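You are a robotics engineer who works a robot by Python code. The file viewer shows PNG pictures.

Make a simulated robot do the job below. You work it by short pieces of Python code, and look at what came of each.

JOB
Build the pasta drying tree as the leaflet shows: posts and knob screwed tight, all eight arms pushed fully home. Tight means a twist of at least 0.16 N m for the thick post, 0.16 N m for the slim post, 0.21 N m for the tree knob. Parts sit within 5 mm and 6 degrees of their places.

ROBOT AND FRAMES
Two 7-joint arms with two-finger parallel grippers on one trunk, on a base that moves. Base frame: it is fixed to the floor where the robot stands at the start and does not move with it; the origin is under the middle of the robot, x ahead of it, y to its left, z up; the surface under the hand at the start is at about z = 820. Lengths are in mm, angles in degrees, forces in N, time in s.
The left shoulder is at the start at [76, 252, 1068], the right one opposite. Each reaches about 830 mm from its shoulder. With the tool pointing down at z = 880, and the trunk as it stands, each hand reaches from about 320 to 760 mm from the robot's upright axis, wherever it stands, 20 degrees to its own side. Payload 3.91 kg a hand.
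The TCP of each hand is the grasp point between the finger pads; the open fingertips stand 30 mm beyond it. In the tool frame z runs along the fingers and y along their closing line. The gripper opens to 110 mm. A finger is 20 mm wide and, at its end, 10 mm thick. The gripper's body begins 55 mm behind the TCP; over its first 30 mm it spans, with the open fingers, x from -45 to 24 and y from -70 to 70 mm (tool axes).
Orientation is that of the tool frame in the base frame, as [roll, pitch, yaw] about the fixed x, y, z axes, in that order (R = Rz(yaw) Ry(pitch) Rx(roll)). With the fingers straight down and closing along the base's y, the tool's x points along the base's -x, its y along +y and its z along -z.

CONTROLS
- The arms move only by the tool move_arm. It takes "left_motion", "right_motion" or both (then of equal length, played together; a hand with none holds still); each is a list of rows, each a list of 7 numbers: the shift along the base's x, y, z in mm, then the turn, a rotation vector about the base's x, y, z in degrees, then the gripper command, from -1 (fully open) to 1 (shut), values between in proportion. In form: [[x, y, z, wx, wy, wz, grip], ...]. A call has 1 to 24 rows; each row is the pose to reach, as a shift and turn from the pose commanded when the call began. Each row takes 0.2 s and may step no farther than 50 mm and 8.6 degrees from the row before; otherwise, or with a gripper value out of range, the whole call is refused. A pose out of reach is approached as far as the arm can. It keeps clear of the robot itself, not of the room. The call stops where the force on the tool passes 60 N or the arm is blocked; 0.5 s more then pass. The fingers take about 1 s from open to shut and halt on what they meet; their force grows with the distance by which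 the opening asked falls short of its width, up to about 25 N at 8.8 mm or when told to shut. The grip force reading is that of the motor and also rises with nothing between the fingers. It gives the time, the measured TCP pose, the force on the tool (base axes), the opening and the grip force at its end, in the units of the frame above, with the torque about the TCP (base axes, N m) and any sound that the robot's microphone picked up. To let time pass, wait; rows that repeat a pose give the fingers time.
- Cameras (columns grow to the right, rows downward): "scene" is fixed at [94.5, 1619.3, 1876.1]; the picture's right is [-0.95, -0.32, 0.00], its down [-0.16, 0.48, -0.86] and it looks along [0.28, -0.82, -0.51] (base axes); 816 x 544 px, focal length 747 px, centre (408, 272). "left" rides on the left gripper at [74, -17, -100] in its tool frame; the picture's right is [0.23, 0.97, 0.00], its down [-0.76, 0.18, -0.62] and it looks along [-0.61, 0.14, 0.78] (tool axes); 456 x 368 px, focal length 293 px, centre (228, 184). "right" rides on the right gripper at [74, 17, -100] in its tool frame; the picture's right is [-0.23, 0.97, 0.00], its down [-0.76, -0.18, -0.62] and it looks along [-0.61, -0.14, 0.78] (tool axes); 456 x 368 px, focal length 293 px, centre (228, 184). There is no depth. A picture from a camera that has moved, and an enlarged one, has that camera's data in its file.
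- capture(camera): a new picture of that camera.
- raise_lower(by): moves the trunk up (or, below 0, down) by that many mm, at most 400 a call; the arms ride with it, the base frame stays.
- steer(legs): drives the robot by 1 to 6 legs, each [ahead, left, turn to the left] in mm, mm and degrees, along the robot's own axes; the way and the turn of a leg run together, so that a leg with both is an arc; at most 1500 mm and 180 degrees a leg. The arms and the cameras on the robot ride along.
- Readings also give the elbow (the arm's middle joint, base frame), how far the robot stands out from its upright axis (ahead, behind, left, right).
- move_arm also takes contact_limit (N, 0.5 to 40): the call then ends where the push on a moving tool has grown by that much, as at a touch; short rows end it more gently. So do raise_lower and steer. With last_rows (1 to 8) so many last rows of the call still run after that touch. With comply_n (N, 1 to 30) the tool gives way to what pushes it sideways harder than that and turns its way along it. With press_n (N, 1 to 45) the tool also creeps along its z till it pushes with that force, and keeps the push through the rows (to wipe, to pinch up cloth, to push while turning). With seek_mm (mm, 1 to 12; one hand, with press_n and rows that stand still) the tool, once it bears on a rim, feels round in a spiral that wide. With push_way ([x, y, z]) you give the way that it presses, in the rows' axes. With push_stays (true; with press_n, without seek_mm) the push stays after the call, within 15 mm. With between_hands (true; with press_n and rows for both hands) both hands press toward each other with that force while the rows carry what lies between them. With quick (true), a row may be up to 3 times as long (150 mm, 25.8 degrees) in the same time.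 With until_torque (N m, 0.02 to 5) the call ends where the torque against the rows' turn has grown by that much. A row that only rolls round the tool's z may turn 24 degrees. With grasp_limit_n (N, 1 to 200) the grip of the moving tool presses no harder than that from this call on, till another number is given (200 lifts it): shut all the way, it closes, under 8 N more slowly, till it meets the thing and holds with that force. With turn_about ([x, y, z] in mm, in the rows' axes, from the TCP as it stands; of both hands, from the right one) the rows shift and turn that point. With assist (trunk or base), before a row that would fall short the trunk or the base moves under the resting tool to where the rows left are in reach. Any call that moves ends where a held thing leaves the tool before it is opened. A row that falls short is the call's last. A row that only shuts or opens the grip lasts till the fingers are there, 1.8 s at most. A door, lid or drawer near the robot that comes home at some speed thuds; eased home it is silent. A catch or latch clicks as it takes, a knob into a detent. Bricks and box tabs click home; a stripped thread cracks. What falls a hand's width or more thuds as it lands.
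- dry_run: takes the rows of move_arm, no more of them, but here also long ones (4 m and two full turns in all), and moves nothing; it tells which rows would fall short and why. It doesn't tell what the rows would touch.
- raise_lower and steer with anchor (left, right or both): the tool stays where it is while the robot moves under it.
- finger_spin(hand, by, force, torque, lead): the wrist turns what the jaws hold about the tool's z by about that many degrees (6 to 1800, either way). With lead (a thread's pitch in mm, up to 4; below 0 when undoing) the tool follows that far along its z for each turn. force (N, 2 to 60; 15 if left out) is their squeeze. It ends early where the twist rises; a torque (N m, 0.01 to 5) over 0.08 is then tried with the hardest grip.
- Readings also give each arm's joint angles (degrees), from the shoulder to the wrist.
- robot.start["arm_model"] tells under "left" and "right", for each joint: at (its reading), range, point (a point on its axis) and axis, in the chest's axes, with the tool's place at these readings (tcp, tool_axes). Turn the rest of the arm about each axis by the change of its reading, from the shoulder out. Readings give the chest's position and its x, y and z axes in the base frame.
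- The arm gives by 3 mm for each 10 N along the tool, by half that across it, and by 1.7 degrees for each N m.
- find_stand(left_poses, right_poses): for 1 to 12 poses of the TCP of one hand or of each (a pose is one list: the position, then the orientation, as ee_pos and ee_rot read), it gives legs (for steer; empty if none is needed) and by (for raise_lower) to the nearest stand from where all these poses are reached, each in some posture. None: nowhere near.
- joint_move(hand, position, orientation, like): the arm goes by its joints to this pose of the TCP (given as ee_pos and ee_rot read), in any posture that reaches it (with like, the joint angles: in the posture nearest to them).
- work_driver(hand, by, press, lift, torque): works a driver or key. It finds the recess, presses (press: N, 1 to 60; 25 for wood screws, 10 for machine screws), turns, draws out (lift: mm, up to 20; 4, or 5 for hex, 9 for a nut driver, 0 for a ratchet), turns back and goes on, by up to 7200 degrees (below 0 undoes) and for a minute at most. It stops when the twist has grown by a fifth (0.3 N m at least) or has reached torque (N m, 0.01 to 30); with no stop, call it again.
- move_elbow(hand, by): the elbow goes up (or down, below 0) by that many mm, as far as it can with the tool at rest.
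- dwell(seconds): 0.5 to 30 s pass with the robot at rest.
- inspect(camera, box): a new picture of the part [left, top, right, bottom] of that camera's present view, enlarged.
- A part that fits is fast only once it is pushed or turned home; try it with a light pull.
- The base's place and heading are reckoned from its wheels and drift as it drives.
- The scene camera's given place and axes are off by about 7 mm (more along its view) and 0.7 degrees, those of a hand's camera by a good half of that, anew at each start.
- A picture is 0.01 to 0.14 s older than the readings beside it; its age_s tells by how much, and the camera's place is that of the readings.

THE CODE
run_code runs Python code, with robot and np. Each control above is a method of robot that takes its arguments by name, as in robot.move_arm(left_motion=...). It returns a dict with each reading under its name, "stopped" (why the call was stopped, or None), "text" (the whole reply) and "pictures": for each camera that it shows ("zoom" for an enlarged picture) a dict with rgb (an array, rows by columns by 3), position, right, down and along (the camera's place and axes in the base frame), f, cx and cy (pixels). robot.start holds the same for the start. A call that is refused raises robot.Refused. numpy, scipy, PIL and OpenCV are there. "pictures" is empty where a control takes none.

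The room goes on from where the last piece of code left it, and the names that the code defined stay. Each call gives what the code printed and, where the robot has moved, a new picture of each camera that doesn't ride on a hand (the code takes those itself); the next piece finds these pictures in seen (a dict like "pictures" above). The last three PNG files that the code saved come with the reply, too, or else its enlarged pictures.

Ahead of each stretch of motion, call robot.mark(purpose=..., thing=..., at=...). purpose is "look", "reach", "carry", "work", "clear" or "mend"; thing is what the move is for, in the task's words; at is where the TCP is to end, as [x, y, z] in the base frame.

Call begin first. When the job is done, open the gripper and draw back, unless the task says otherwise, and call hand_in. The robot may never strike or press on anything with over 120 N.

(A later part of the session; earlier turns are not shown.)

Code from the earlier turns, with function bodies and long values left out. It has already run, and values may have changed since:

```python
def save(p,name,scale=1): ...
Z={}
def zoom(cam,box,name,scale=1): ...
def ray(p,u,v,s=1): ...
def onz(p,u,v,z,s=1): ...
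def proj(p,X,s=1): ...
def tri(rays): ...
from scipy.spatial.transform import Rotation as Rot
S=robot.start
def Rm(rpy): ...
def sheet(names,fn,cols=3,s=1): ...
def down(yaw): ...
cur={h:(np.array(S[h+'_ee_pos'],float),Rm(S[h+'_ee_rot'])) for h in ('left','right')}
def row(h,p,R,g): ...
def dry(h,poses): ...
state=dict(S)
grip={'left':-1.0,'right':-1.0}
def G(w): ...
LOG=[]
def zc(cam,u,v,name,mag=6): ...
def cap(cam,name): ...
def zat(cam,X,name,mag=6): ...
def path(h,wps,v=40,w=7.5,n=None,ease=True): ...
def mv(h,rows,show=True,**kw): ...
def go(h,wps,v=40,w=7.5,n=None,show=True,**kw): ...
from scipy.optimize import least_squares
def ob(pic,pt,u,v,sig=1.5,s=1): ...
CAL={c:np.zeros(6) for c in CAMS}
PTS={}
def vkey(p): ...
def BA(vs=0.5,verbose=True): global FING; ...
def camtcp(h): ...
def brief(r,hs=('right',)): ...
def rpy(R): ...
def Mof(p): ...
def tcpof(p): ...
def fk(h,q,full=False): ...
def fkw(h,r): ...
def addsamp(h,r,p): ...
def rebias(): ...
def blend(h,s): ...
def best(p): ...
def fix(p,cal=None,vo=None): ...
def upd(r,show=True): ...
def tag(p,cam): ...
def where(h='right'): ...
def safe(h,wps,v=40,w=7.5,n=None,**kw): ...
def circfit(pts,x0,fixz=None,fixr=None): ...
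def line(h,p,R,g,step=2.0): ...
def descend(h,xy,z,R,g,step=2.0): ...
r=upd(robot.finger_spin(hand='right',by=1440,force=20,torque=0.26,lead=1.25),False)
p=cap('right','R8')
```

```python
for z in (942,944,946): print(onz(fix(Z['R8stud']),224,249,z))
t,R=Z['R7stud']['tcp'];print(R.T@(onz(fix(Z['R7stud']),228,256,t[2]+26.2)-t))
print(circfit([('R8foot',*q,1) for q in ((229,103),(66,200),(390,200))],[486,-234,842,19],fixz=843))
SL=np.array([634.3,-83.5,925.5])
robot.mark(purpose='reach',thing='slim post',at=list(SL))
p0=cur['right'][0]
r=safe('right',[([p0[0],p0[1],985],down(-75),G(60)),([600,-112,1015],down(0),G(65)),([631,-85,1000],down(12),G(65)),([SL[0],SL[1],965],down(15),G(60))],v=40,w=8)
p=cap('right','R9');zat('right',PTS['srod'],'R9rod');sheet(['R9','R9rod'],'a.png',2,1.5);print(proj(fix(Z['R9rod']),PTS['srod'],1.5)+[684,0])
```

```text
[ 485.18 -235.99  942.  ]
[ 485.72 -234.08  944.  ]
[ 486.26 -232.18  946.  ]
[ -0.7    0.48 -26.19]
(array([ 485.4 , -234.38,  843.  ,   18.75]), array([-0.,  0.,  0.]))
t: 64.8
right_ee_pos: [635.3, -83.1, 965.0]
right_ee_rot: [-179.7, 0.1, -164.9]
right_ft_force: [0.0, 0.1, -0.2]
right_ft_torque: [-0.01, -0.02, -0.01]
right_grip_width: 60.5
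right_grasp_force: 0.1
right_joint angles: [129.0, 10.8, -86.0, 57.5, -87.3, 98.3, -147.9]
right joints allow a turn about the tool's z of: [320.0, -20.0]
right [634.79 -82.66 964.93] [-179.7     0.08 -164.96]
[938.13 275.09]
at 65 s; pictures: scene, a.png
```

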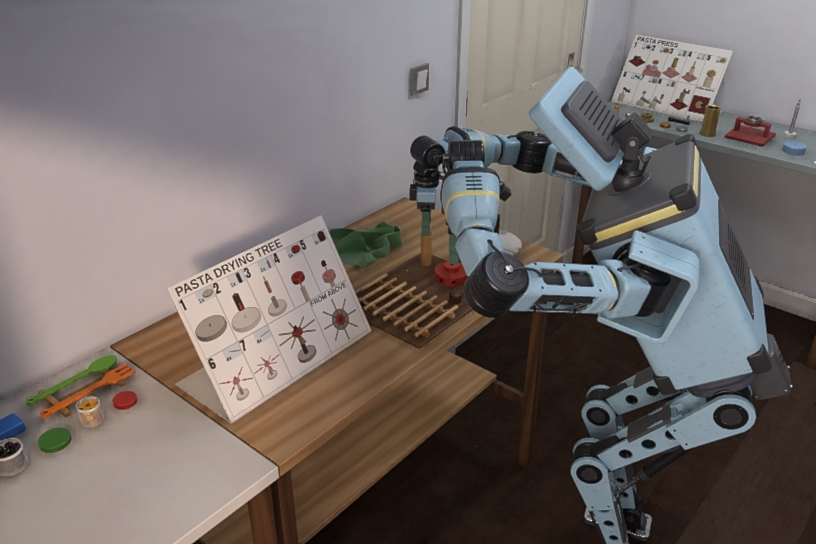

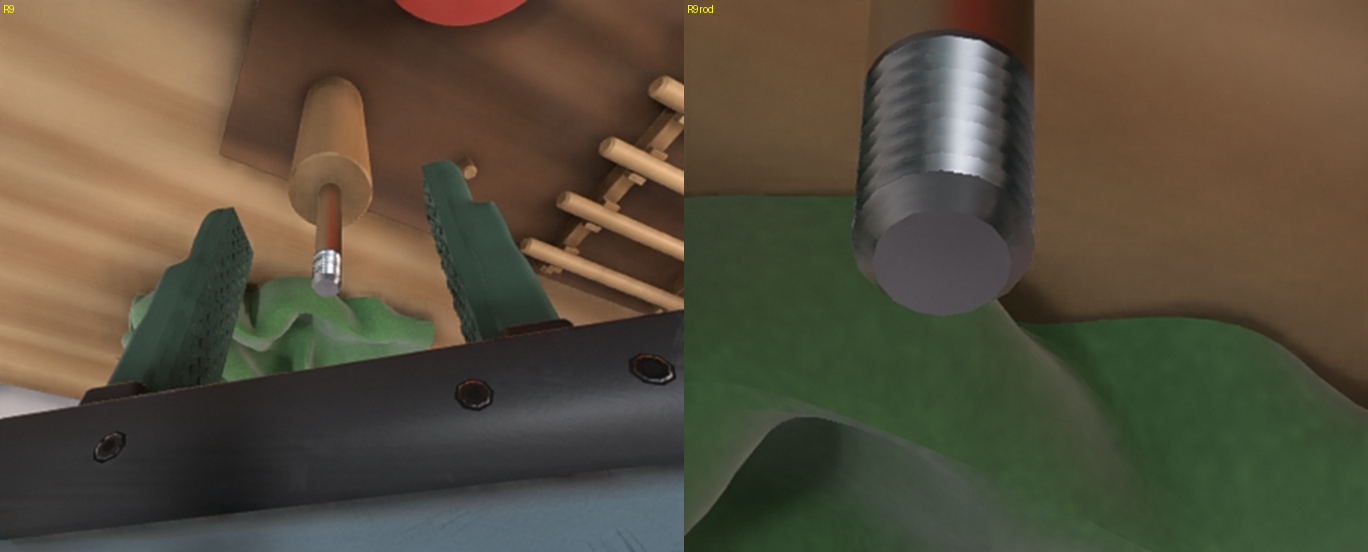

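```python
ob('R9rod','srod',942-684,262,1.5,1.5)
zat('right',PTS['A8'],'R9a8');zat('right',PTS['A6'],'R9a6');zat('right',PTS['stop'],'R9top')
cmd={h:cur[h] for h in cur}
def row(h,p,R,g):
    p0,R0_=cmd[h]
    return [*(np.array(p,float)-p0),*np.degrees(Rot.from_matrix(R@R0_.T).as_rotvec()),g]
_path=path
def path(h,wps,*a,**k):
    keep=cur[h];cur[h]=cmd[h]
    try: return _path(h,wps,*a,**k)
    finally: cur[h]=keep
def mixp(a,b,f): return a[0]*(1-f)+b[0]*f, Rot.from_matrix([a[1],b[1]]).mean([1-f,f]).as_matrix()
def after(h,rows,r,kw):
    grip[h]=rows[-1][6];e=np.array(rows[-1])
    pred=(cmd[h][0]+e[:3],Rot.from_rotvec(np.radians(e[3:6])).as_matrix()@cmd[h][1])
    if r['stopped'] or 'out of reach' in r['text'] or 'press_n' in kw or 'comply_n' in kw: cmd[h]=cur[h]
    else: cmd[h]=mixp(pred,cur[h],0.3)
def mv(h,rows,show=True,**kw):
    r=upd(robot.move_arm(**{h+'_motion':rows},**kw),show); after(h,rows,r,kw); return r
rows=path('right',[(SL,down(15),G(48))],v=20);rows+=[rows[-1],rows[-1][:6]+[1]]
r=mv('right',rows,False);brief(r);where()
GR=cur['right']
p=cap('right','R10');zc('right',222,80,'R10foot');sheet(['R9a8','R9a6','R9top','R10','R10foot'],'a.png')
```

```text
t: 66.5
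right_ee_pos: [633.6, -85.2, 925.1]
right_ee_rot: [179.7, 0.0, -164.9]
right_ft_force: [0.2, -0.5, -0.4]
right_mean force: [0.12, -0.02, 0.13]
right_ft_torque: [0.03, 0.0, -0.03]
right_grip_width: 28.9
right_grasp_force: 24.9
right_joint angles: [125.4, 12.3, -86.9, 60.2, -88.8, 94.8, -147.0]
right joints allow a turn about the tool's z of: [320.0, -20.0]
right [633.57 -84.42 925.01] [ 179.67   -0.01 -164.94]
at 67 s; pictures: scene, a.png
```

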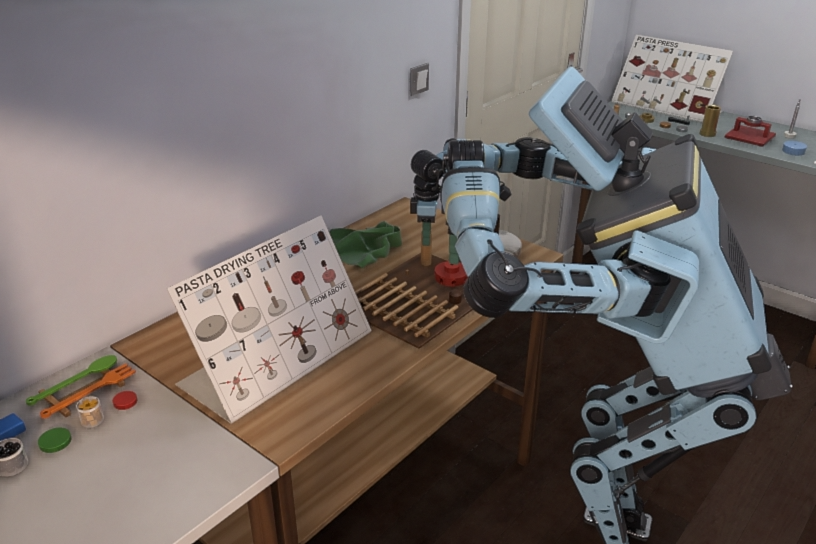

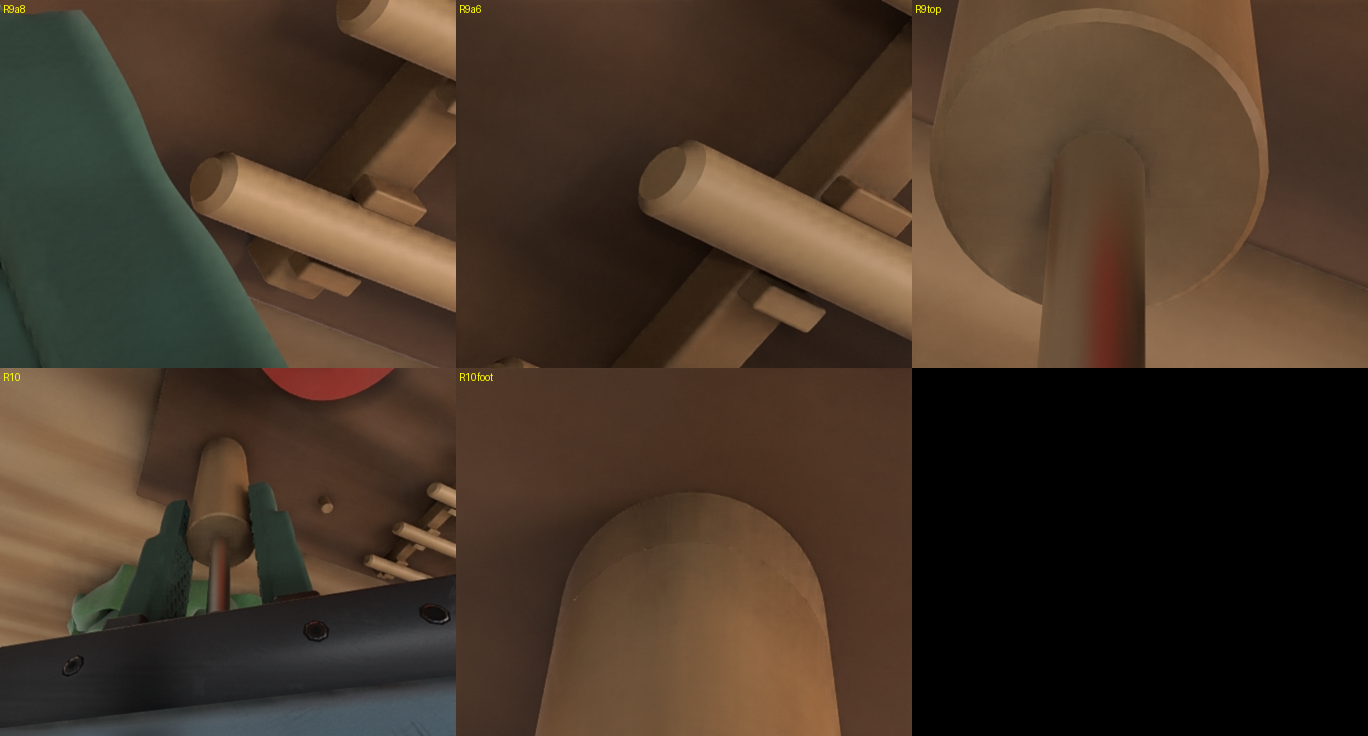

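```python
ob('R9a8','A8',207,181,2);ob('R9a6','A6',207,174,2);ob('R9top','stop',187,170,3)
BA(0.4,False)
t,R=Z['R10foot']['tcp'];f=circfit([('R10foot',*q,1) for q in ((237,124),(113,210),(362,210))],[634,-84,826,15],fixz=826.5);print(f,R.T@(f[0][:3]-t))
FO=R.T@(f[0][:3]-t)
AX=np.array([485.6,-234.2]);Rt=down(25);P=np.r_[AX-(Rt@FO)[:2],1051]
robot.mark(purpose='carry',thing='slim post',at=[P[0],P[1],1035])
p0=cmd['right'][0]
r=safe('right',[(p0+[0,0,35],down(15),1),([605,-113,1030],down(17),1),([505,-215,1070],down(24),1),(P+[0,0,10],Rt,1),(P,Rt,1)],v=32)
p=cap('right','R11');zc('right',222,80,'R11foot');sheet(['R11','R11foot'],'a.png',2,1.5)
```

```text
(array([634.5 , -82.95, 826.5 ,  15.13]), array([ 0., -0., -0.])) [-1.3   0.62 98.52]
t: 69.2
right_ee_pos: [483.4, -236.5, 1050.5]
right_ee_rot: [179.6, 0.1, -155.0]
right_ft_force: [-0.3, -0.1, -1.5]
right_ft_torque: [0.0, -0.03, 0.02]
right_grip_width: 28.9
right_grasp_force: 25.2
right_joint angles: [142.2, 47.2, -86.6, 103.6, -71.5, 104.0, -145.7]
right joints allow a turn about the tool's z of: [320.0, -30.0]
right [ 484.01 -235.6  1050.01] [ 179.59    0.04 -155.08]
at 69 s; pictures: scene, a.png
```

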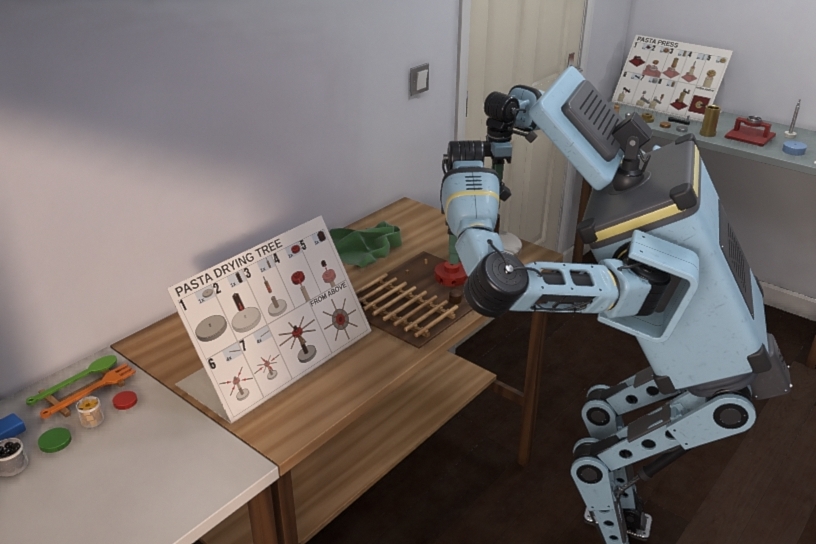

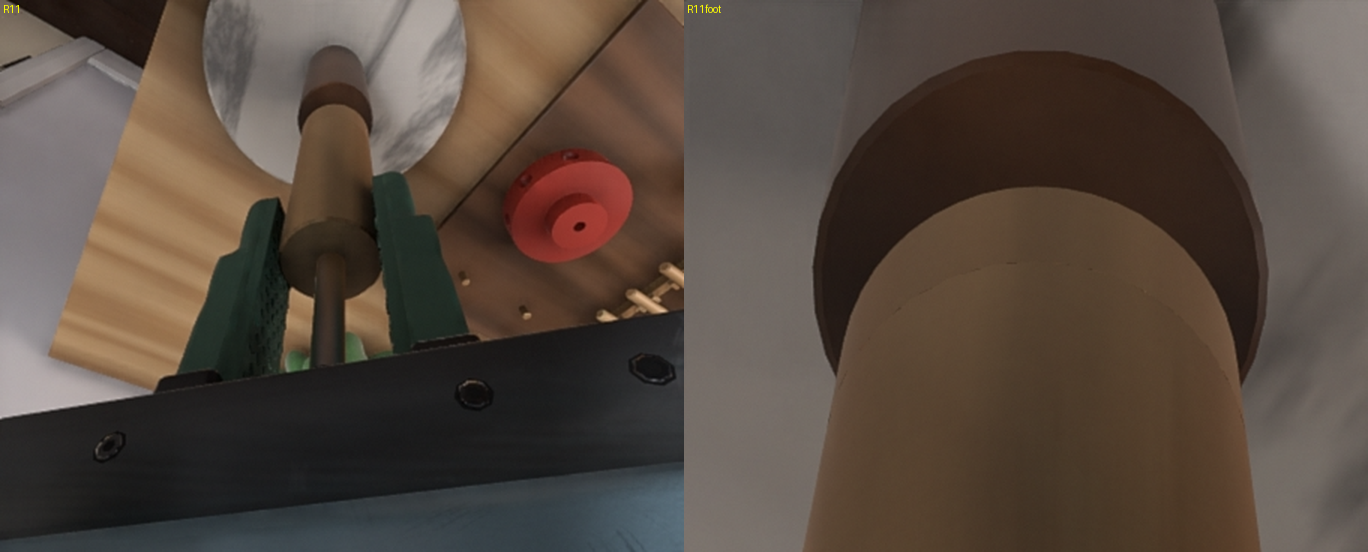

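```python
t,R=cur['right']
a=circfit([('R11foot',q[0]-684,q[1],1.5) for q in ((1040,50),(813,275),(1268,270),(828,355),(1250,362))],[486,-234,842,19],fixz=928.5)
b=circfit([('R11foot',q[0]-684,q[1],1.5) for q in ((1040,186),(853,315),(1227,315))],[486,-234,842,15],fixz=t[2]-98.5)
print(a,b)
zat('right',PTS['hubtop']-[0,0,15],'R11hub',4)
d=a[0][:2]-b[0][:2];print(d)
assert np.linalg.norm(d)<2.5
robot.mark(purpose='work',thing='slim post',at=[485,-234,1032])
rows=[[float(d[0]*.7),float(d[1]*.7),-z,0,0,0,1] for z in (2,4,6,8,10,12,14,16,18,20)]
r=mv('right',rows,False,contact_limit=7);brief(r);where()
p=cap('right','R12');zc('right',222,80,'R12foot');sheet(['R12','R12foot','R11hub'],'a.png')
```

```text
(array([ 484.95, -233.82,  928.5 ,   18.85]), array([-0.04,  0.05,  0.1 , -0.02, -0.08])) (array([ 484.71, -233.84,  951.51,   15.16]), array([ 0., -0., -0.]))
[0.25 0.02]
t: 71.5
right_ee_pos: [483.9, -236.2, 1031.2]
right_ee_rot: [179.6, 0.2, -155.0]
right_ft_force: [0.0, 0.6, -1.5]
right_ft_torque: [0.04, -0.02, -0.01]
right_grip_width: 28.9
right_grasp_force: 25.0
right_joint angles: [140.1, 48.0, -87.1, 105.4, -73.3, 102.1, -145.3]
right joints allow a turn about the tool's z of: [320.0, -30.0]
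right [ 484.56 -235.03 1030.59] [ 179.57    0.11 -155.09]
at 72 s; pictures: scene, a.png
```

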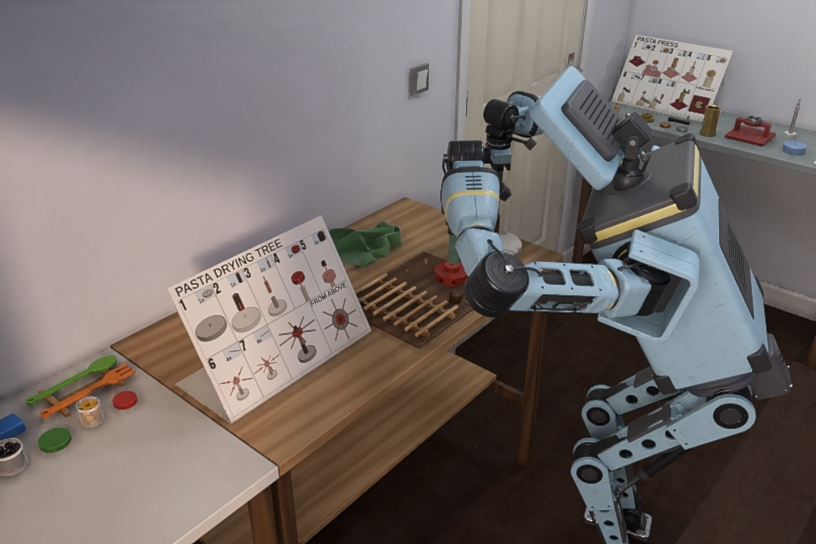

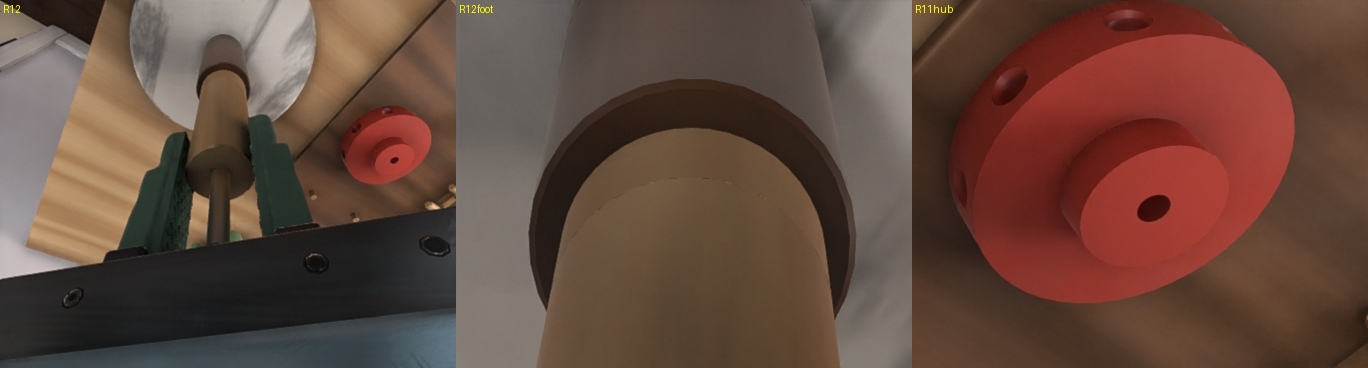

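```python
r=upd(robot.finger_spin(hand='right',by=1620,force=20,torque=0.26,lead=1.25),False);brief(r);where();cmd['right']=cur['right'];grip['right']=G(r['right_grip_width'])
p=cap('right','R13');zc('right',222,80,'R13foot');zc('right',220,172,'R13top',5);sheet(['R13','R13foot','R13top'],'a.png')
```

```text
t: 118.1
right_ee_pos: [484.4, -232.0, 1026.3]
right_ee_rot: [-180.0, -0.3, 88.6]
right_ft_force: [-0.9, 0.4, 0.2]
right_mean force: [0.04, 0.31, 0.07]
right_ft_torque: [0.03, -0.01, 0.02]
right_grip_width: 45.0
right_grasp_force: 0.1
right_joint angles: [120.6, 44.0, -61.8, 105.5, -83.0, 116.3, -25.7]
fingers rolled: 1074.0
strokes: 9
stopped: the twist at the wrist rose to the torque asked for
right [ 485.24 -233.83 1026.65] [179.97  -0.27  88.62]
at 118 s; pictures: scene, a.png
```

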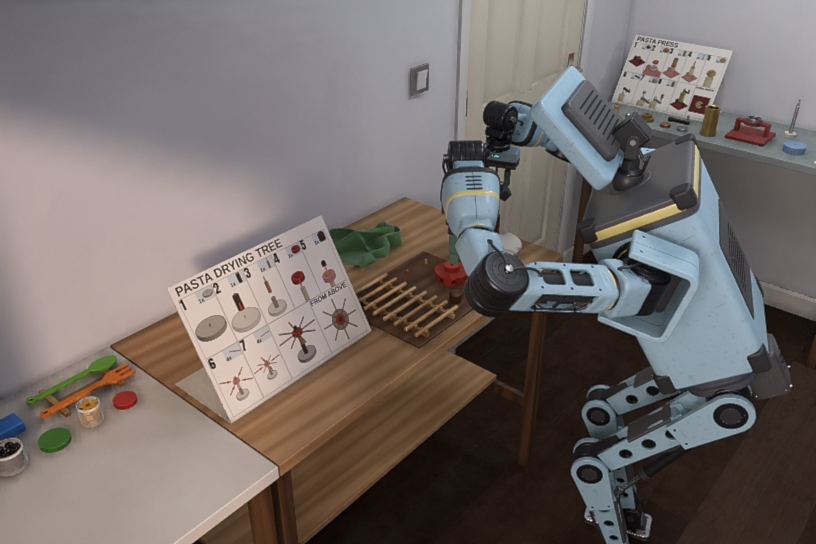

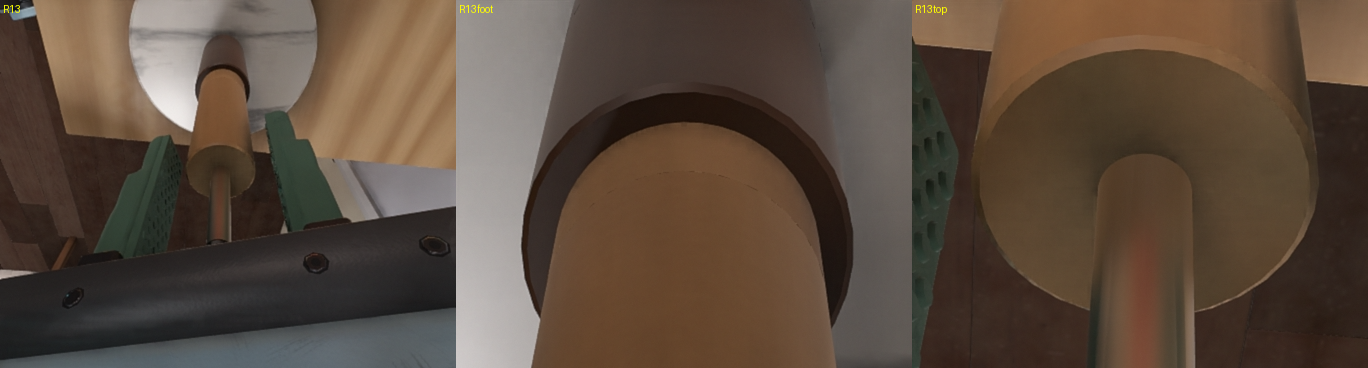

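```python
ob('R11hub','hubtop',242,208.5);ob('R11hub','h203',215,20,2);ob('R11hub','h248',97,86,2);BA(0.4,False)
print({k:PTS[k] for k in PTS if k[0] in 'hk'})
print('hub rim',circfit([('R11hub',q[0]-912,q[1],1) for q in ((973,222),(1085,303),(1295,115),(1180,34),(1230,243),(1040,98))]+[('s1',*q,1.5) for q in ((447,585),(600,658),(500,521))],[547,-34,854,45]))
print('boss',circfit([('R11hub',q[0]-912,q[1],1) for q in ((1080,225),(1130,267),(1229,187),(1178,145))]+[('s1',*q,1.5) for q in ((534,533),(600,567),(667,536))],[547,-34,868,20]))
print('axis',circfit([('R13foot',q[0]-456,q[1],1) for q in ((688,83),(522,248),(853,235),(539,316),(834,325))],[486,-234,842,19],fixz=928.2),circfit([('R13top',q[0]-912,q[1],1) for q in ((1142,36),(973,172),(1319,175))],[486,-234,842,15],fixz=1024.3))
ex=np.array([np.cos(np.radians(-20.7)),np.sin(np.radians(-20.7)),0]);ey=np.array([-ex[1],ex[0],0]);ez=np.array([0,0,1.])
def tt(p): return np.array([p@ex,p@ey,p[2]])
for k in sorted(PTS):
    if k[0] in 'AB': print(k,tt(PTS[k]))
s0=fix(Z['S0'])
br,bl=onz(s0,371,331,824),onz(s0,232,421,824);print('leaflet',tt(br),tt(bl),tt(onz(fix(Z['R1']),681,437,821,2)),tt(onz(fix(Z['L1b48']),426,72,826)))
u=(bl-br)/np.linalg.norm(bl-br);o,d=ray(s0,321.5,216);top=o+d*((br-o)@u)/(d@u);print(tt(top))
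def uv(az): return np.array([np.cos(np.radians(az)),np.sin(np.radians(az)),0])
def armR(az,tau,lam=0):
    """az: way the arm's tip points; camera on the outer side; tau: fingers lean toward the tip; lam: roll about the arm"""
    a=uv(az);R=Rot.from_rotvec(np.cross(-ez,a)*np.radians(tau)).as_matrix()@down(az)
    return Rot.from_rotvec(a*np.radians(lam)).as_matrix()@R
def dry2(lp,rp):
    L=[[float(x) for x in row('left',p,R,1)] for p,R in lp];Rr=[[float(x) for x in row('right',p,R,0.3)] for p,R in rp]
    try: return robot.dry_run(left_motion=L,right_motion=Rr)['text']
    except Exception as e: return 'REF '+str(e)
C=np.array([485,-234,1039.])
for phi in (69,80,114,125):
  for tau in (20,):
    for lam in (0,-15,15):
        R=armR(phi+180,tau,lam);ps=[(C+uv(phi)*r_-R[:,2]*18,R) for r_ in (260,185,135)]
        print(phi,tau,lam,-R[:,2],dry2(ps,[([485,-234,1086],down(0))]*3)[:330])
```

```text
{'h113': array([528.81,   7.03, 840.81]), 'h158': array([504.96, -17.92, 839.98]), 'h68': array([562.66,   8.1 , 840.42]), 'knob': array([505.52,  72.51, 856.75]), 'h203': array([506.19, -52.21, 839.61]), 'h248': array([531.24, -75.47, 839.13]), 'hubtop': array([546.86, -34.13, 867.73])}
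hub rim (array([547.05, -33.83, 852.02,  44.59]), array([ 0.69,  0.2 ,  0.43,  0.84, -0.78, -1.29,  0.35, -0.24, -0.19]))
boss (array([546.75, -34.33, 868.14,  19.95]), array([ 0.05,  0.13,  0.08,  0.27, -0.19, -0.  , -0.34]))
axis (array([ 485.3 , -234.13,  928.2 ,   18.93]), array([ 0.01,  0.01, -0.02, -0.02,  0.02])) (array([ 485.81, -233.29, 1024.3 ,   14.79]), array([ 0., -0., -0.]))
A2 [448.94 281.45 843.81]
A3 [482.48 281.55 844.12]
A4 [516.13 281.57 843.93]
A5 [550.34 282.45 843.12]
A6 [582.71 281.4  843.39]
A7 [615.78 280.75 844.75]
A8 [650.34 281.75 842.88]
B1 [415.97 442.65 843.59]
B2 [449.27 441.3  843.74]
B3 [482.71 440.78 843.88]
B4 [516.02 441.19 844.43]
B5 [550.61 442.05 844.24]
B6 [583.49 441.16 844.24]
leaflet [526.53 478.03 824.  ] [532.36 894.15 824.  ] [720.3  482.34 821.  ] [524.78 476.65 826.  ]
[ 675.99  475.94 1084.12]
69 20 0 [0.12 0.32 0.94] every row is in reach
69 20 -15 [0.35 0.23 0.91] left hand would fall short: row 3 (row 3: the arm would meet the robot's body; short by 33.0 mm and 0.0 degrees; no clear posture reaches the last pose from here; it does with the base 100.0 mm ahead and 0.0 to the left; it does with the tool turned by [-4.0, -14.0, 5.0] degrees about the base axes; with assist the robot looks f
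69 20 15 [-0.1   0.41  0.91] every row is in reach
80 20 0 [0.06 0.34 0.94] every row is in reach
80 20 -15 [0.3  0.29 0.91] every row is in reach
80 20 15 [-0.18  0.38  0.91] every row is in reach
114 20 0 [-0.14  0.31  0.94] every row is in reach
114 20 -15 [0.08 0.41 0.91] every row is in reach
114 20 15 [-0.36  0.21  0.91] every row is in reach
125 20 0 [-0.2   0.28  0.94] every row is in reach
125 20 -15 [0.   0.42 0.91] every row is in reach
125 20 15 [-0.4   0.14  0.91] left hand would fall short: row 1 (row 1: the arm would meet the robot's body; short by 26.0 mm and 6.0 degrees; another posture of the arm reaches the last pose; with assist the robot looks for a place from which the rows are in reach)
at 118 s; pictures: scene
```

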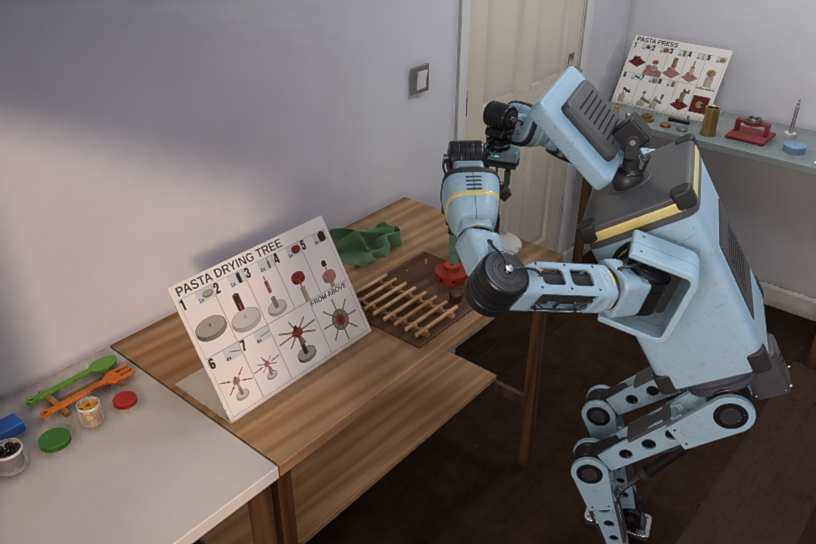

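```python
def chest(r=None):
    r=r or state;return np.array(r['chest position'],float),Rot.from_matrix(np.array(r['chest axes']).T).as_matrix()
def links(h,q,r=None):
    c,Cm=chest(r);p,R,pts=fk(h,q,True);return [c+Cm@x for x in pts]+[c+Cm@p]
def swivel(h,q,r=None):
    L=links(h,q,r);s,e,w=L[1],L[3],L[5];a=(w-s)/np.linalg.norm(w-s);d=e-s;d-=a*(d@a)
    up=ez-a*a[2];up/=np.linalg.norm(up);out=np.cross(a,up)*(1 if h=='right' else -1)
    return np.degrees(np.arctan2(d@up,d@out))
for r_ in [S]+LOG:
    q=r_['right_joint angles'];L=links('right',q,r_);print(r_['right_ee_pos'],r_['right_ee_rot'][2],r_['right_elbow'],L[5],round(swivel('right',q,r_),1))
def ik(h,p,R,sw,q0=None):
    c,Cm=chest();q0=np.array(q0 if q0 is not None else state[h+'_joint angles'],float)
    def res(q):
        a,B=fk(h,q);return np.r_[c+Cm@a-p,np.degrees(Rot.from_matrix(Cm@B@R.T).as_rotvec())*3,(swivel(h,q)-sw)*0.3]
    s=least_squares(res,q0);return s.x,s.cost
def segd(a,b,c,d):
    t=np.linspace(0,1,40)[:,None];A=a+(b-a)*t;B=c+(d-c)*t;return np.linalg.norm(A[:,None]-B[None],axis=2).min()
for nm,p in (('hub',[547,-34,862]),('hubhi',[547,-34,960]),('knob',[505,72,862])):
    for sw in (0,20,40,55):
        q,c_=ik('right',np.array(p,float),down(0),sw);L=links('right',q)
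        print(nm,sw,q.round(0),round(c_,1),L[3],'forearm-tree',segd(L[3],L[5],np.array([485,-234,840.]),np.array([485,-234,1078.])).round(),'hub',segd(L[3],L[5],np.array([485,-234,1030.]),np.array([485,-234,1053.])).round())
print(robot.dry_run(right_motion=[[0,0,30,0,0,0,0]]))
```

```text
[402.9, -157.7, 1127.2] -180.0 [343.2, -424.6, 1175.2] [ 401.26 -159.38 1317.12] -9.0
[639.1, -27.7, 1039.5] -155.0 [394.4, -200.8, 1160.6] [ 638.43  -28.44 1230.13] 6.8
[658.8, -9.7, 986.1] -159.2 [391.8, -149.9, 1128.6] [ 658.39  -10.77 1173.83] 7.0
[664.1, -7.4, 900.7] -169.9 [396.0, -157.6, 1082.2] [ 663.92   -6.79 1091.46] 6.4
[664.1, -7.4, 900.7] -169.9 [396.0, -157.6, 1082.2] [ 663.92   -6.79 1091.46] 6.4
[662.2, -9.9, 901.4] -170.4 [402.0, -176.0, 1087.9] [ 659.12   -9.88 1091.14] 6.4
[662.2, -9.9, 901.4] -170.4 [402.0, -176.0, 1087.9] [ 659.12   -9.88 1091.14] 6.4
[501.3, -206.4, 969.7] -169.9 [332.5, -456.0, 1123.5] [ 502.49 -205.65 1160.45] 0.3
[484.6, -234.2, 937.0] -160.2 [311.3, -488.1, 1104.2] [ 484.15 -235.7  1127.43] 0.7
[486.1, -233.6, 928.0] -160.1 [313.2, -484.5, 1099.6] [ 485.05 -233.45 1119.3 ] 0.9
[485.5, -234.5, 920.5] -160.3 [309.7, -491.4, 1092.8] [ 482.64 -235.25 1110.78] 0.5
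[486.2, -234.0, 918.2] 89.6 [317.9, -473.4, 999.3] [ 483.94 -237.06 1107.99] -21.3
[635.3, -83.1, 965.0] -164.9 [407.4, -285.4, 1109.8] [ 634.06  -81.76 1154.03] -1.5
[633.6, -85.2, 925.1] -164.9 [405.1, -293.4, 1088.6] [ 633.57  -85.38 1114.68] -1.8
[483.4, -236.5, 1050.5] -155.0 [308.9, -477.1, 1155.0] [ 485.1  -237.75 1239.55] -1.5
[483.9, -236.2, 1031.2] -155.0 [307.7, -479.4, 1144.7] [ 485.31 -237.84 1219.3 ] -1.2
[484.4, -232.0, 1026.3] 88.6 [334.2, -462.6, 1075.1] [ 485.81 -235.41 1215.91] -19.1
hub 0 [ 121.   15.  -91.   83.  -91.   89. -112.] 0.0 [ 406.11 -308.46 1059.15] forearm-tree 36.0 hub 36.0
hub 20 [ 133.   13. -109.   83.  -76.   75. -113.] 0.0 [ 403.02 -297.3  1123.9 ] forearm-tree 47.0 hub 63.0
hub 40 [ 145.    7. -127.   83.  -60.   62. -119.] 0.0 [ 390.65 -266.78 1180.84] forearm-tree 85.0 hub 102.0
hub 55 [ 152.    0. -139.   83.  -45.   54. -126.] 0.0 [ 376.16 -233.31 1214.22] forearm-tree 115.0 hub 130.0
hubhi 0 [ 129.   14.  -86.   81.  -84.   97. -112.] 0.0 [ 403.91 -304.63 1111.08] forearm-tree 60.0 hub 80.0
hubhi 20 [ 142.   13. -105.   81.  -69.   84. -115.] 0.0 [ 390.17 -298.72 1173.56] forearm-tree 100.0 hub 122.0
hubhi 40 [ 154.    8. -122.   81.  -53.   72. -122.] 0.0 [ 368.66 -273.29 1228.5 ] forearm-tree 139.0 hub 160.0
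hubhi 55 [ 161.    2. -135.   81.  -39.   65. -130.] 0.0 [ 348.98 -243.18 1260.72] forearm-tree 163.0 hub 183.0
knob 0 [ 121.   -0.  -91.   77.  -91.   89. -103.] 0.0 [ 409.26 -221.28 1059.18] forearm-tree 76.0 hub 76.0
knob 20 [ 132.   -2. -107.   77.  -76.   76. -104.] 0.0 [ 404.21 -211.8  1119.29] forearm-tree 92.0 hub 105.0
knob 40 [ 143.   -7. -122.   77.  -58.   64. -109.] 0.0 [ 386.96 -186.57 1172.15] forearm-tree 140.0 hub 155.0
knob 55 [ 151.  -13. -133.   77.  -43.   57. -116.] 0.0 [ 367.2  -159.08 1203.14] forearm-tree 178.0 hub 193.0
{'stopped': None, 'text': 'every row is in reach', 'every row is in reach': '', 'pictures': {}}
at 118 s; pictures: scene
```

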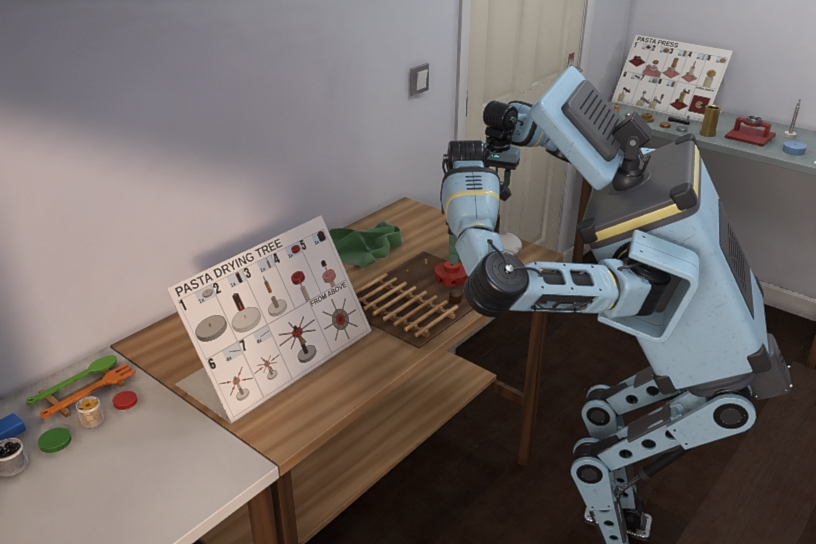

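```python
HB=np.array([546.9,-34.1,864])
robot.mark(purpose='reach',thing='hub',at=list(HB))
r=upd(robot.move_elbow(hand='right',by=185),False);brief(r);where();cmd['right']=mixp(cmd['right'],cur['right'],0.5);print(r['right_elbow'],swivel('right',r['right_joint angles']))
p0=cmd['right'][0]
r=safe('right',[(p0+[0,4,30],down(-91),G(60)),([487,-185,1070],down(-85),G(85)),([502,-130,1055],down(-62),-1),([535,-60,1015],down(-25),-1),([546,-36,985],down(2),-1)],v=35,w=8)
print(r['right_elbow'],swivel('right',r['right_joint angles']))
p=cap('right','R14');zat('right',PTS['hubtop'],'R14hub');sheet(['R14','R14hub'],'a.png',2,1.5);print(proj(fix(Z['R14hub']),PTS['hubtop'],1.5)+[684,0])
```

```text
t: 120.2
right_ee_pos: [484.3, -231.9, 1026.2]
right_ee_rot: [180.0, -0.4, 88.7]
right_ft_force: [-0.7, 0.9, 0.1]
right_ft_torque: [0.01, -0.02, -0.02]
right_grip_width: 45.0
right_grasp_force: 0.1
right_joint angles: [168.7, 41.4, -126.0, 105.4, -57.8, 80.7, -38.3]
right [ 485.35 -233.63 1026.71] [179.95  -0.33  88.68]
[271.2, -451.2, 1251.7] 27.01597410347334
t: 123.6
right_ee_pos: [546.2, -34.0, 984.3]
right_ee_rot: [-179.8, 0.0, -177.8]
right_ft_force: [-1.6, 0.6, 0.2]
right_ft_torque: [0.01, 0.03, 0.02]
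right_grip_width: 110.0
right_grasp_force: 0.1
right_joint angles: [138.0, 13.7, -95.0, 80.0, -74.5, 91.8, -116.4]
right joints allow a turn about the tool's z of: [310.0, -50.0]
right [546.57 -33.62 984.55] [-179.82    0.05 -177.78]
[392.0, -302.0, 1157.7] 10.647342765960072
[985.59 265.42]
at 124 s; pictures: scene, a.png
```

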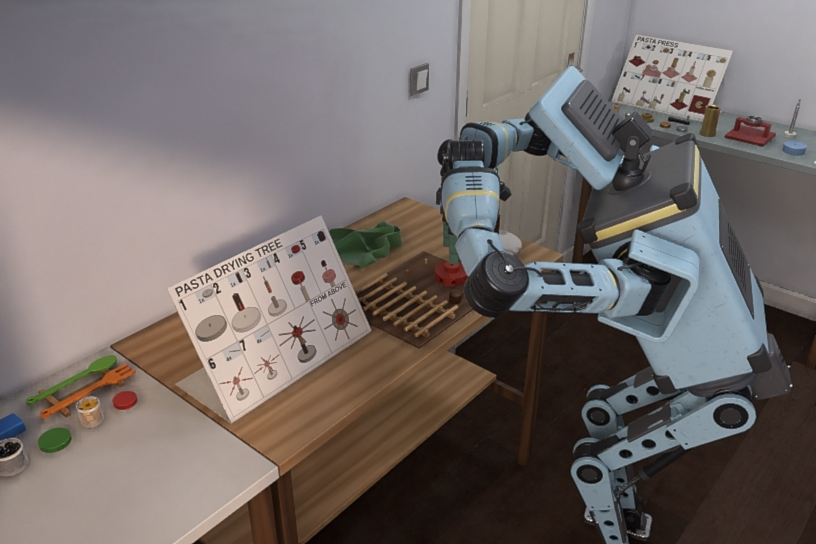

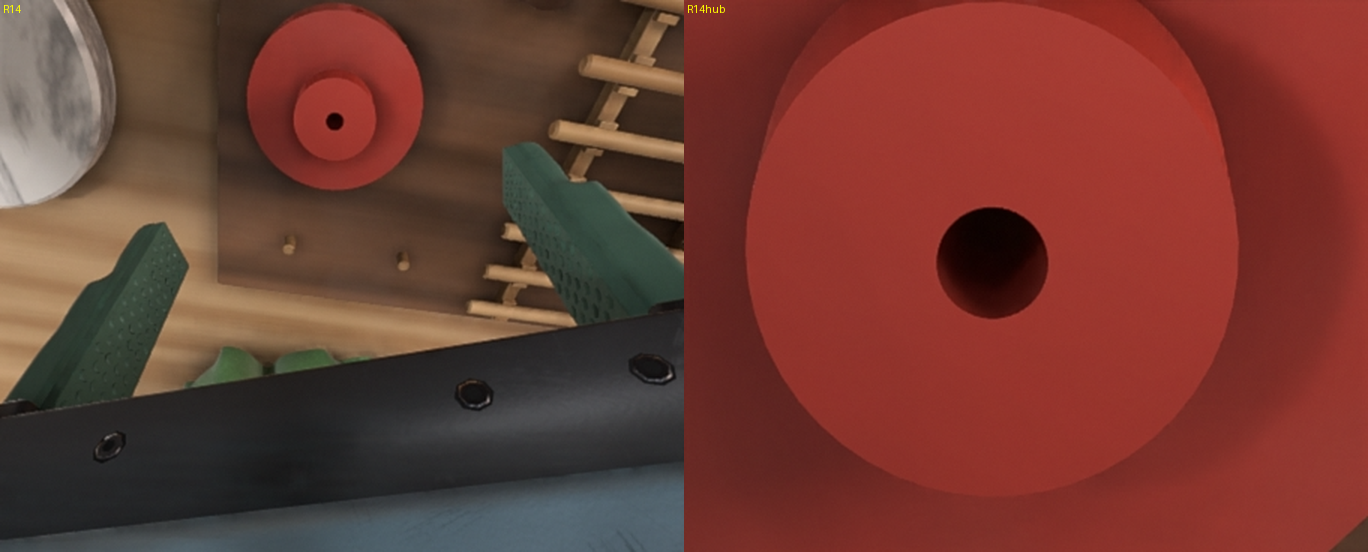

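```python
ob('R14hub','hubtop',992-684,263,1.5,1.5)
zat('right',PTS['A3'],'R14a3');zat('right',PTS['A4'],'R14a4');zat('right',PTS['A8'],'R14a8')
def clr():
    q=state['right_joint angles'];L=links('right',q);print('elbow',state['right_elbow'],'swivel',round(swivel('right',q),1),'forearm-tree',segd(L[3],L[5],np.array([485,-234,840.]),np.array([485,-234,1078.])).round())
r=upd(robot.move_elbow(hand='right',by=115),False);brief(r);where();clr();cmd['right']=mixp(cmd['right'],cur['right'],0.5)
r=safe('right',[([HB[0],HB[1],935],down(2),-1)],n=2);clr()
sheet(['R14a3','R14a4','R14a8'],'a.png')
```

```text
t: 125.1
right_ee_pos: [546.1, -34.1, 984.7]
right_ee_rot: [-179.8, 0.3, -177.9]
right_ft_force: [-0.1, 0.1, 0.6]
right_ft_torque: [0.01, 0.0, -0.01]
right_grip_width: 110.0
right_grasp_force: 0.0
right_joint angles: [163.0, 2.3, -134.1, 80.1, -37.6, 67.3, -132.7]
right [546.55 -33.92 985.16] [-179.84    0.22 -177.86]
elbow [340.4, -243.2, 1270.2] swivel 55.2 forearm-tree 178.0
t: 126.1
right_ee_pos: [545.9, -34.0, 937.0]
right_ee_rot: [-179.8, 0.3, -177.9]
right_ft_force: [-0.2, 0.6, -0.2]
right_ft_torque: [0.02, 0.02, -0.01]
right_grip_width: 110.0
right_grasp_force: 0.1
right_joint angles: [154.1, 6.0, -127.7, 82.5, -50.3, 66.5, -125.3]
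right joints allow a turn about the tool's z of: [310.0, -50.0]
right [546.   -34.1  937.24] [-179.83    0.19 -177.88]
elbow [365.9, -264.0, 1229.2] swivel 45.0 forearm-tree 135.0
at 126 s; pictures: scene, a.png
```

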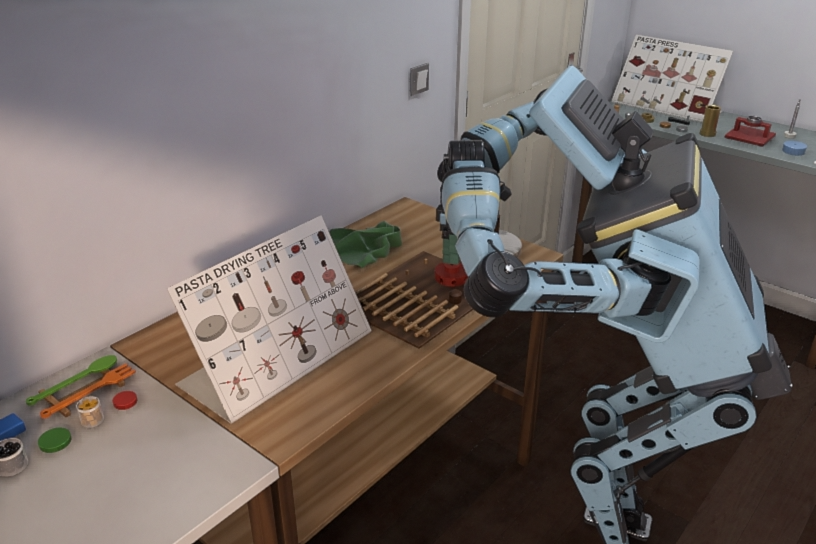

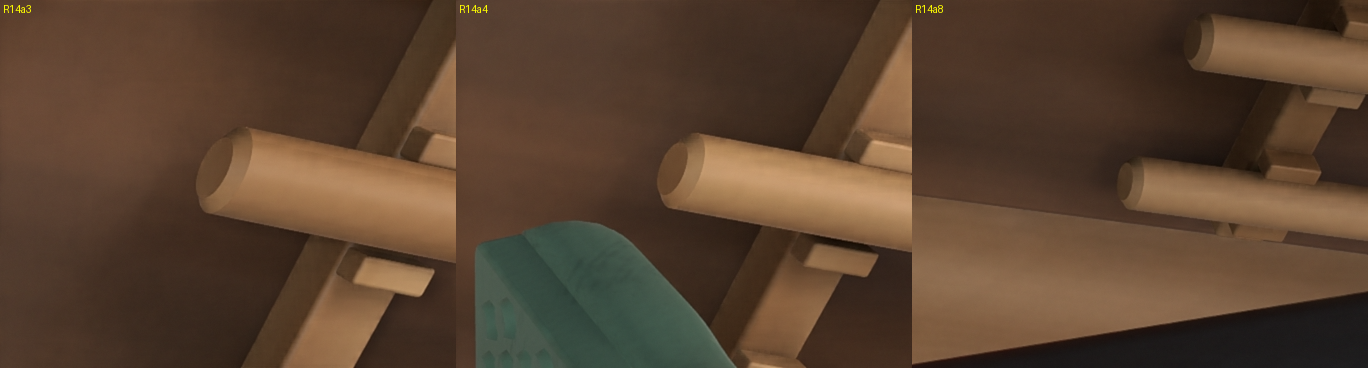

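```python
ob('R14a3','A3',215,168,2);ob('R14a4','A4',217,168,2);ob('R14a8','A8',213,182,2);ob('R14a8','A7',281,41,2);BA(0.4,False);print(PTS['hubtop'],CAL)
HB=np.r_[PTS['hubtop'][:2],886]
a=[float(x) for x in row('right',HB,down(2),G(54))]
r=mv('right',[[x*0.7 for x in a[:6]]+[G(60)],a],False);brief(r);where();clr()
p=cap('right','R15');zat('right',PTS['hubtop'],'R15hub');sheet(['R15','R15hub'],'a.png',2,1.5);print(proj(fix(Z['R15hub']),PTS['hubtop'],1.5)+[684,0])
```

```text
[547.15 -33.49 867.59] {'scene': array([-1.13,  3.05,  0.94, -0.65, -0.27, -0.1 ]), 'left': array([ 3.41, -1.21,  3.23,  0.03,  0.27,  0.22]), 'right': array([3.49, 0.3 , 2.37, 0.1 , 0.12, 0.23])}
t: 127.0
right_ee_pos: [546.2, -35.1, 887.3]
right_ee_rot: [179.8, -0.1, -177.9]
right_ft_force: [0.2, -0.6, -0.5]
right_ft_torque: [0.0, 0.02, 0.04]
right_grip_width: 54.3
right_grasp_force: 0.0
right_joint angles: [145.1, 8.6, -122.8, 83.2, -61.0, 66.4, -120.4]
right joints allow a turn about the tool's z of: [310.0, -50.0]
right [546.89 -34.71 887.1 ] [ 179.77   -0.12 -177.97]
elbow [388.8, -278.5, 1186.6] swivel 36.4 forearm-tree 90.0
[960.75 281.39]
at 127 s; pictures: scene, a.png
```

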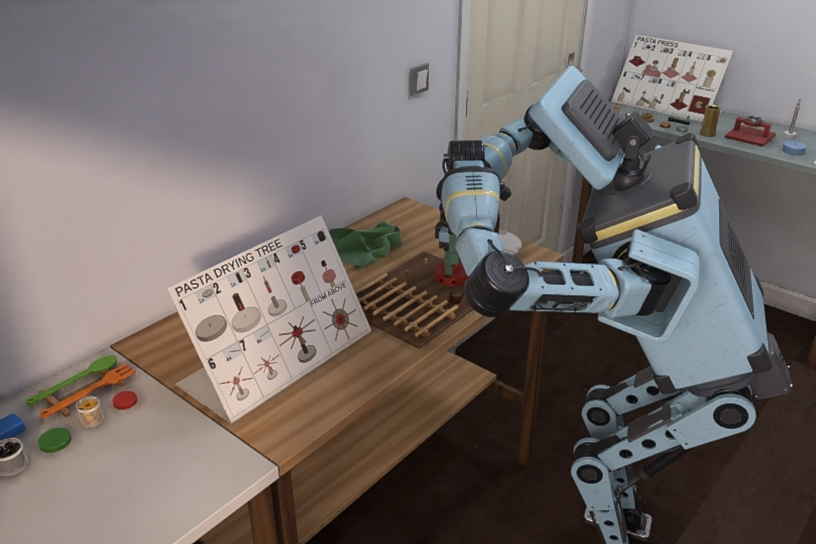

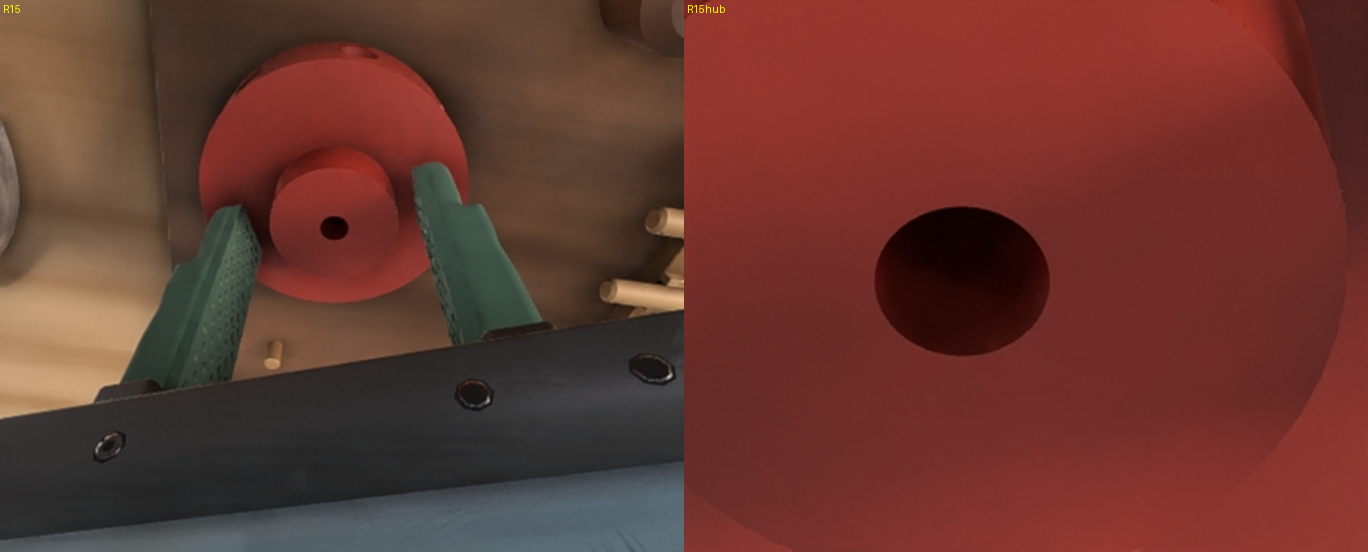

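```python
ob('R15hub','hubtop',962-684,281,1.5,1.5)
r=mv('right',[[0,0.8,-1.5,0,0,0,1]],False);brief(r);where();clr()
zat('right',PTS['hubtop'],'R16hub');zc('right',225,45,'R16side',3);sheet(['R16hub','R16side'],'a.png',2,1.5)
GR=cur['right']
```

```text
t: 127.5
right_ee_pos: [545.9, -34.7, 886.8]
right_ee_rot: [179.6, -0.1, -178.0]
right_ft_force: [0.1, -3.1, 4.2]
right_ft_torque: [0.02, 0.04, -0.02]
right_grip_width: 39.1
right_grasp_force: 24.6
right_joint angles: [145.1, 8.5, -122.8, 83.2, -61.1, 66.3, -120.3]
right joints allow a turn about the tool's z of: [310.0, -50.0]
right [546.71 -34.23 886.75] [ 179.68   -0.06 -178.  ]
elbow [387.8, -275.8, 1183.7] swivel 36.5 forearm-tree 90.0
at 128 s; pictures: scene, a.png
```

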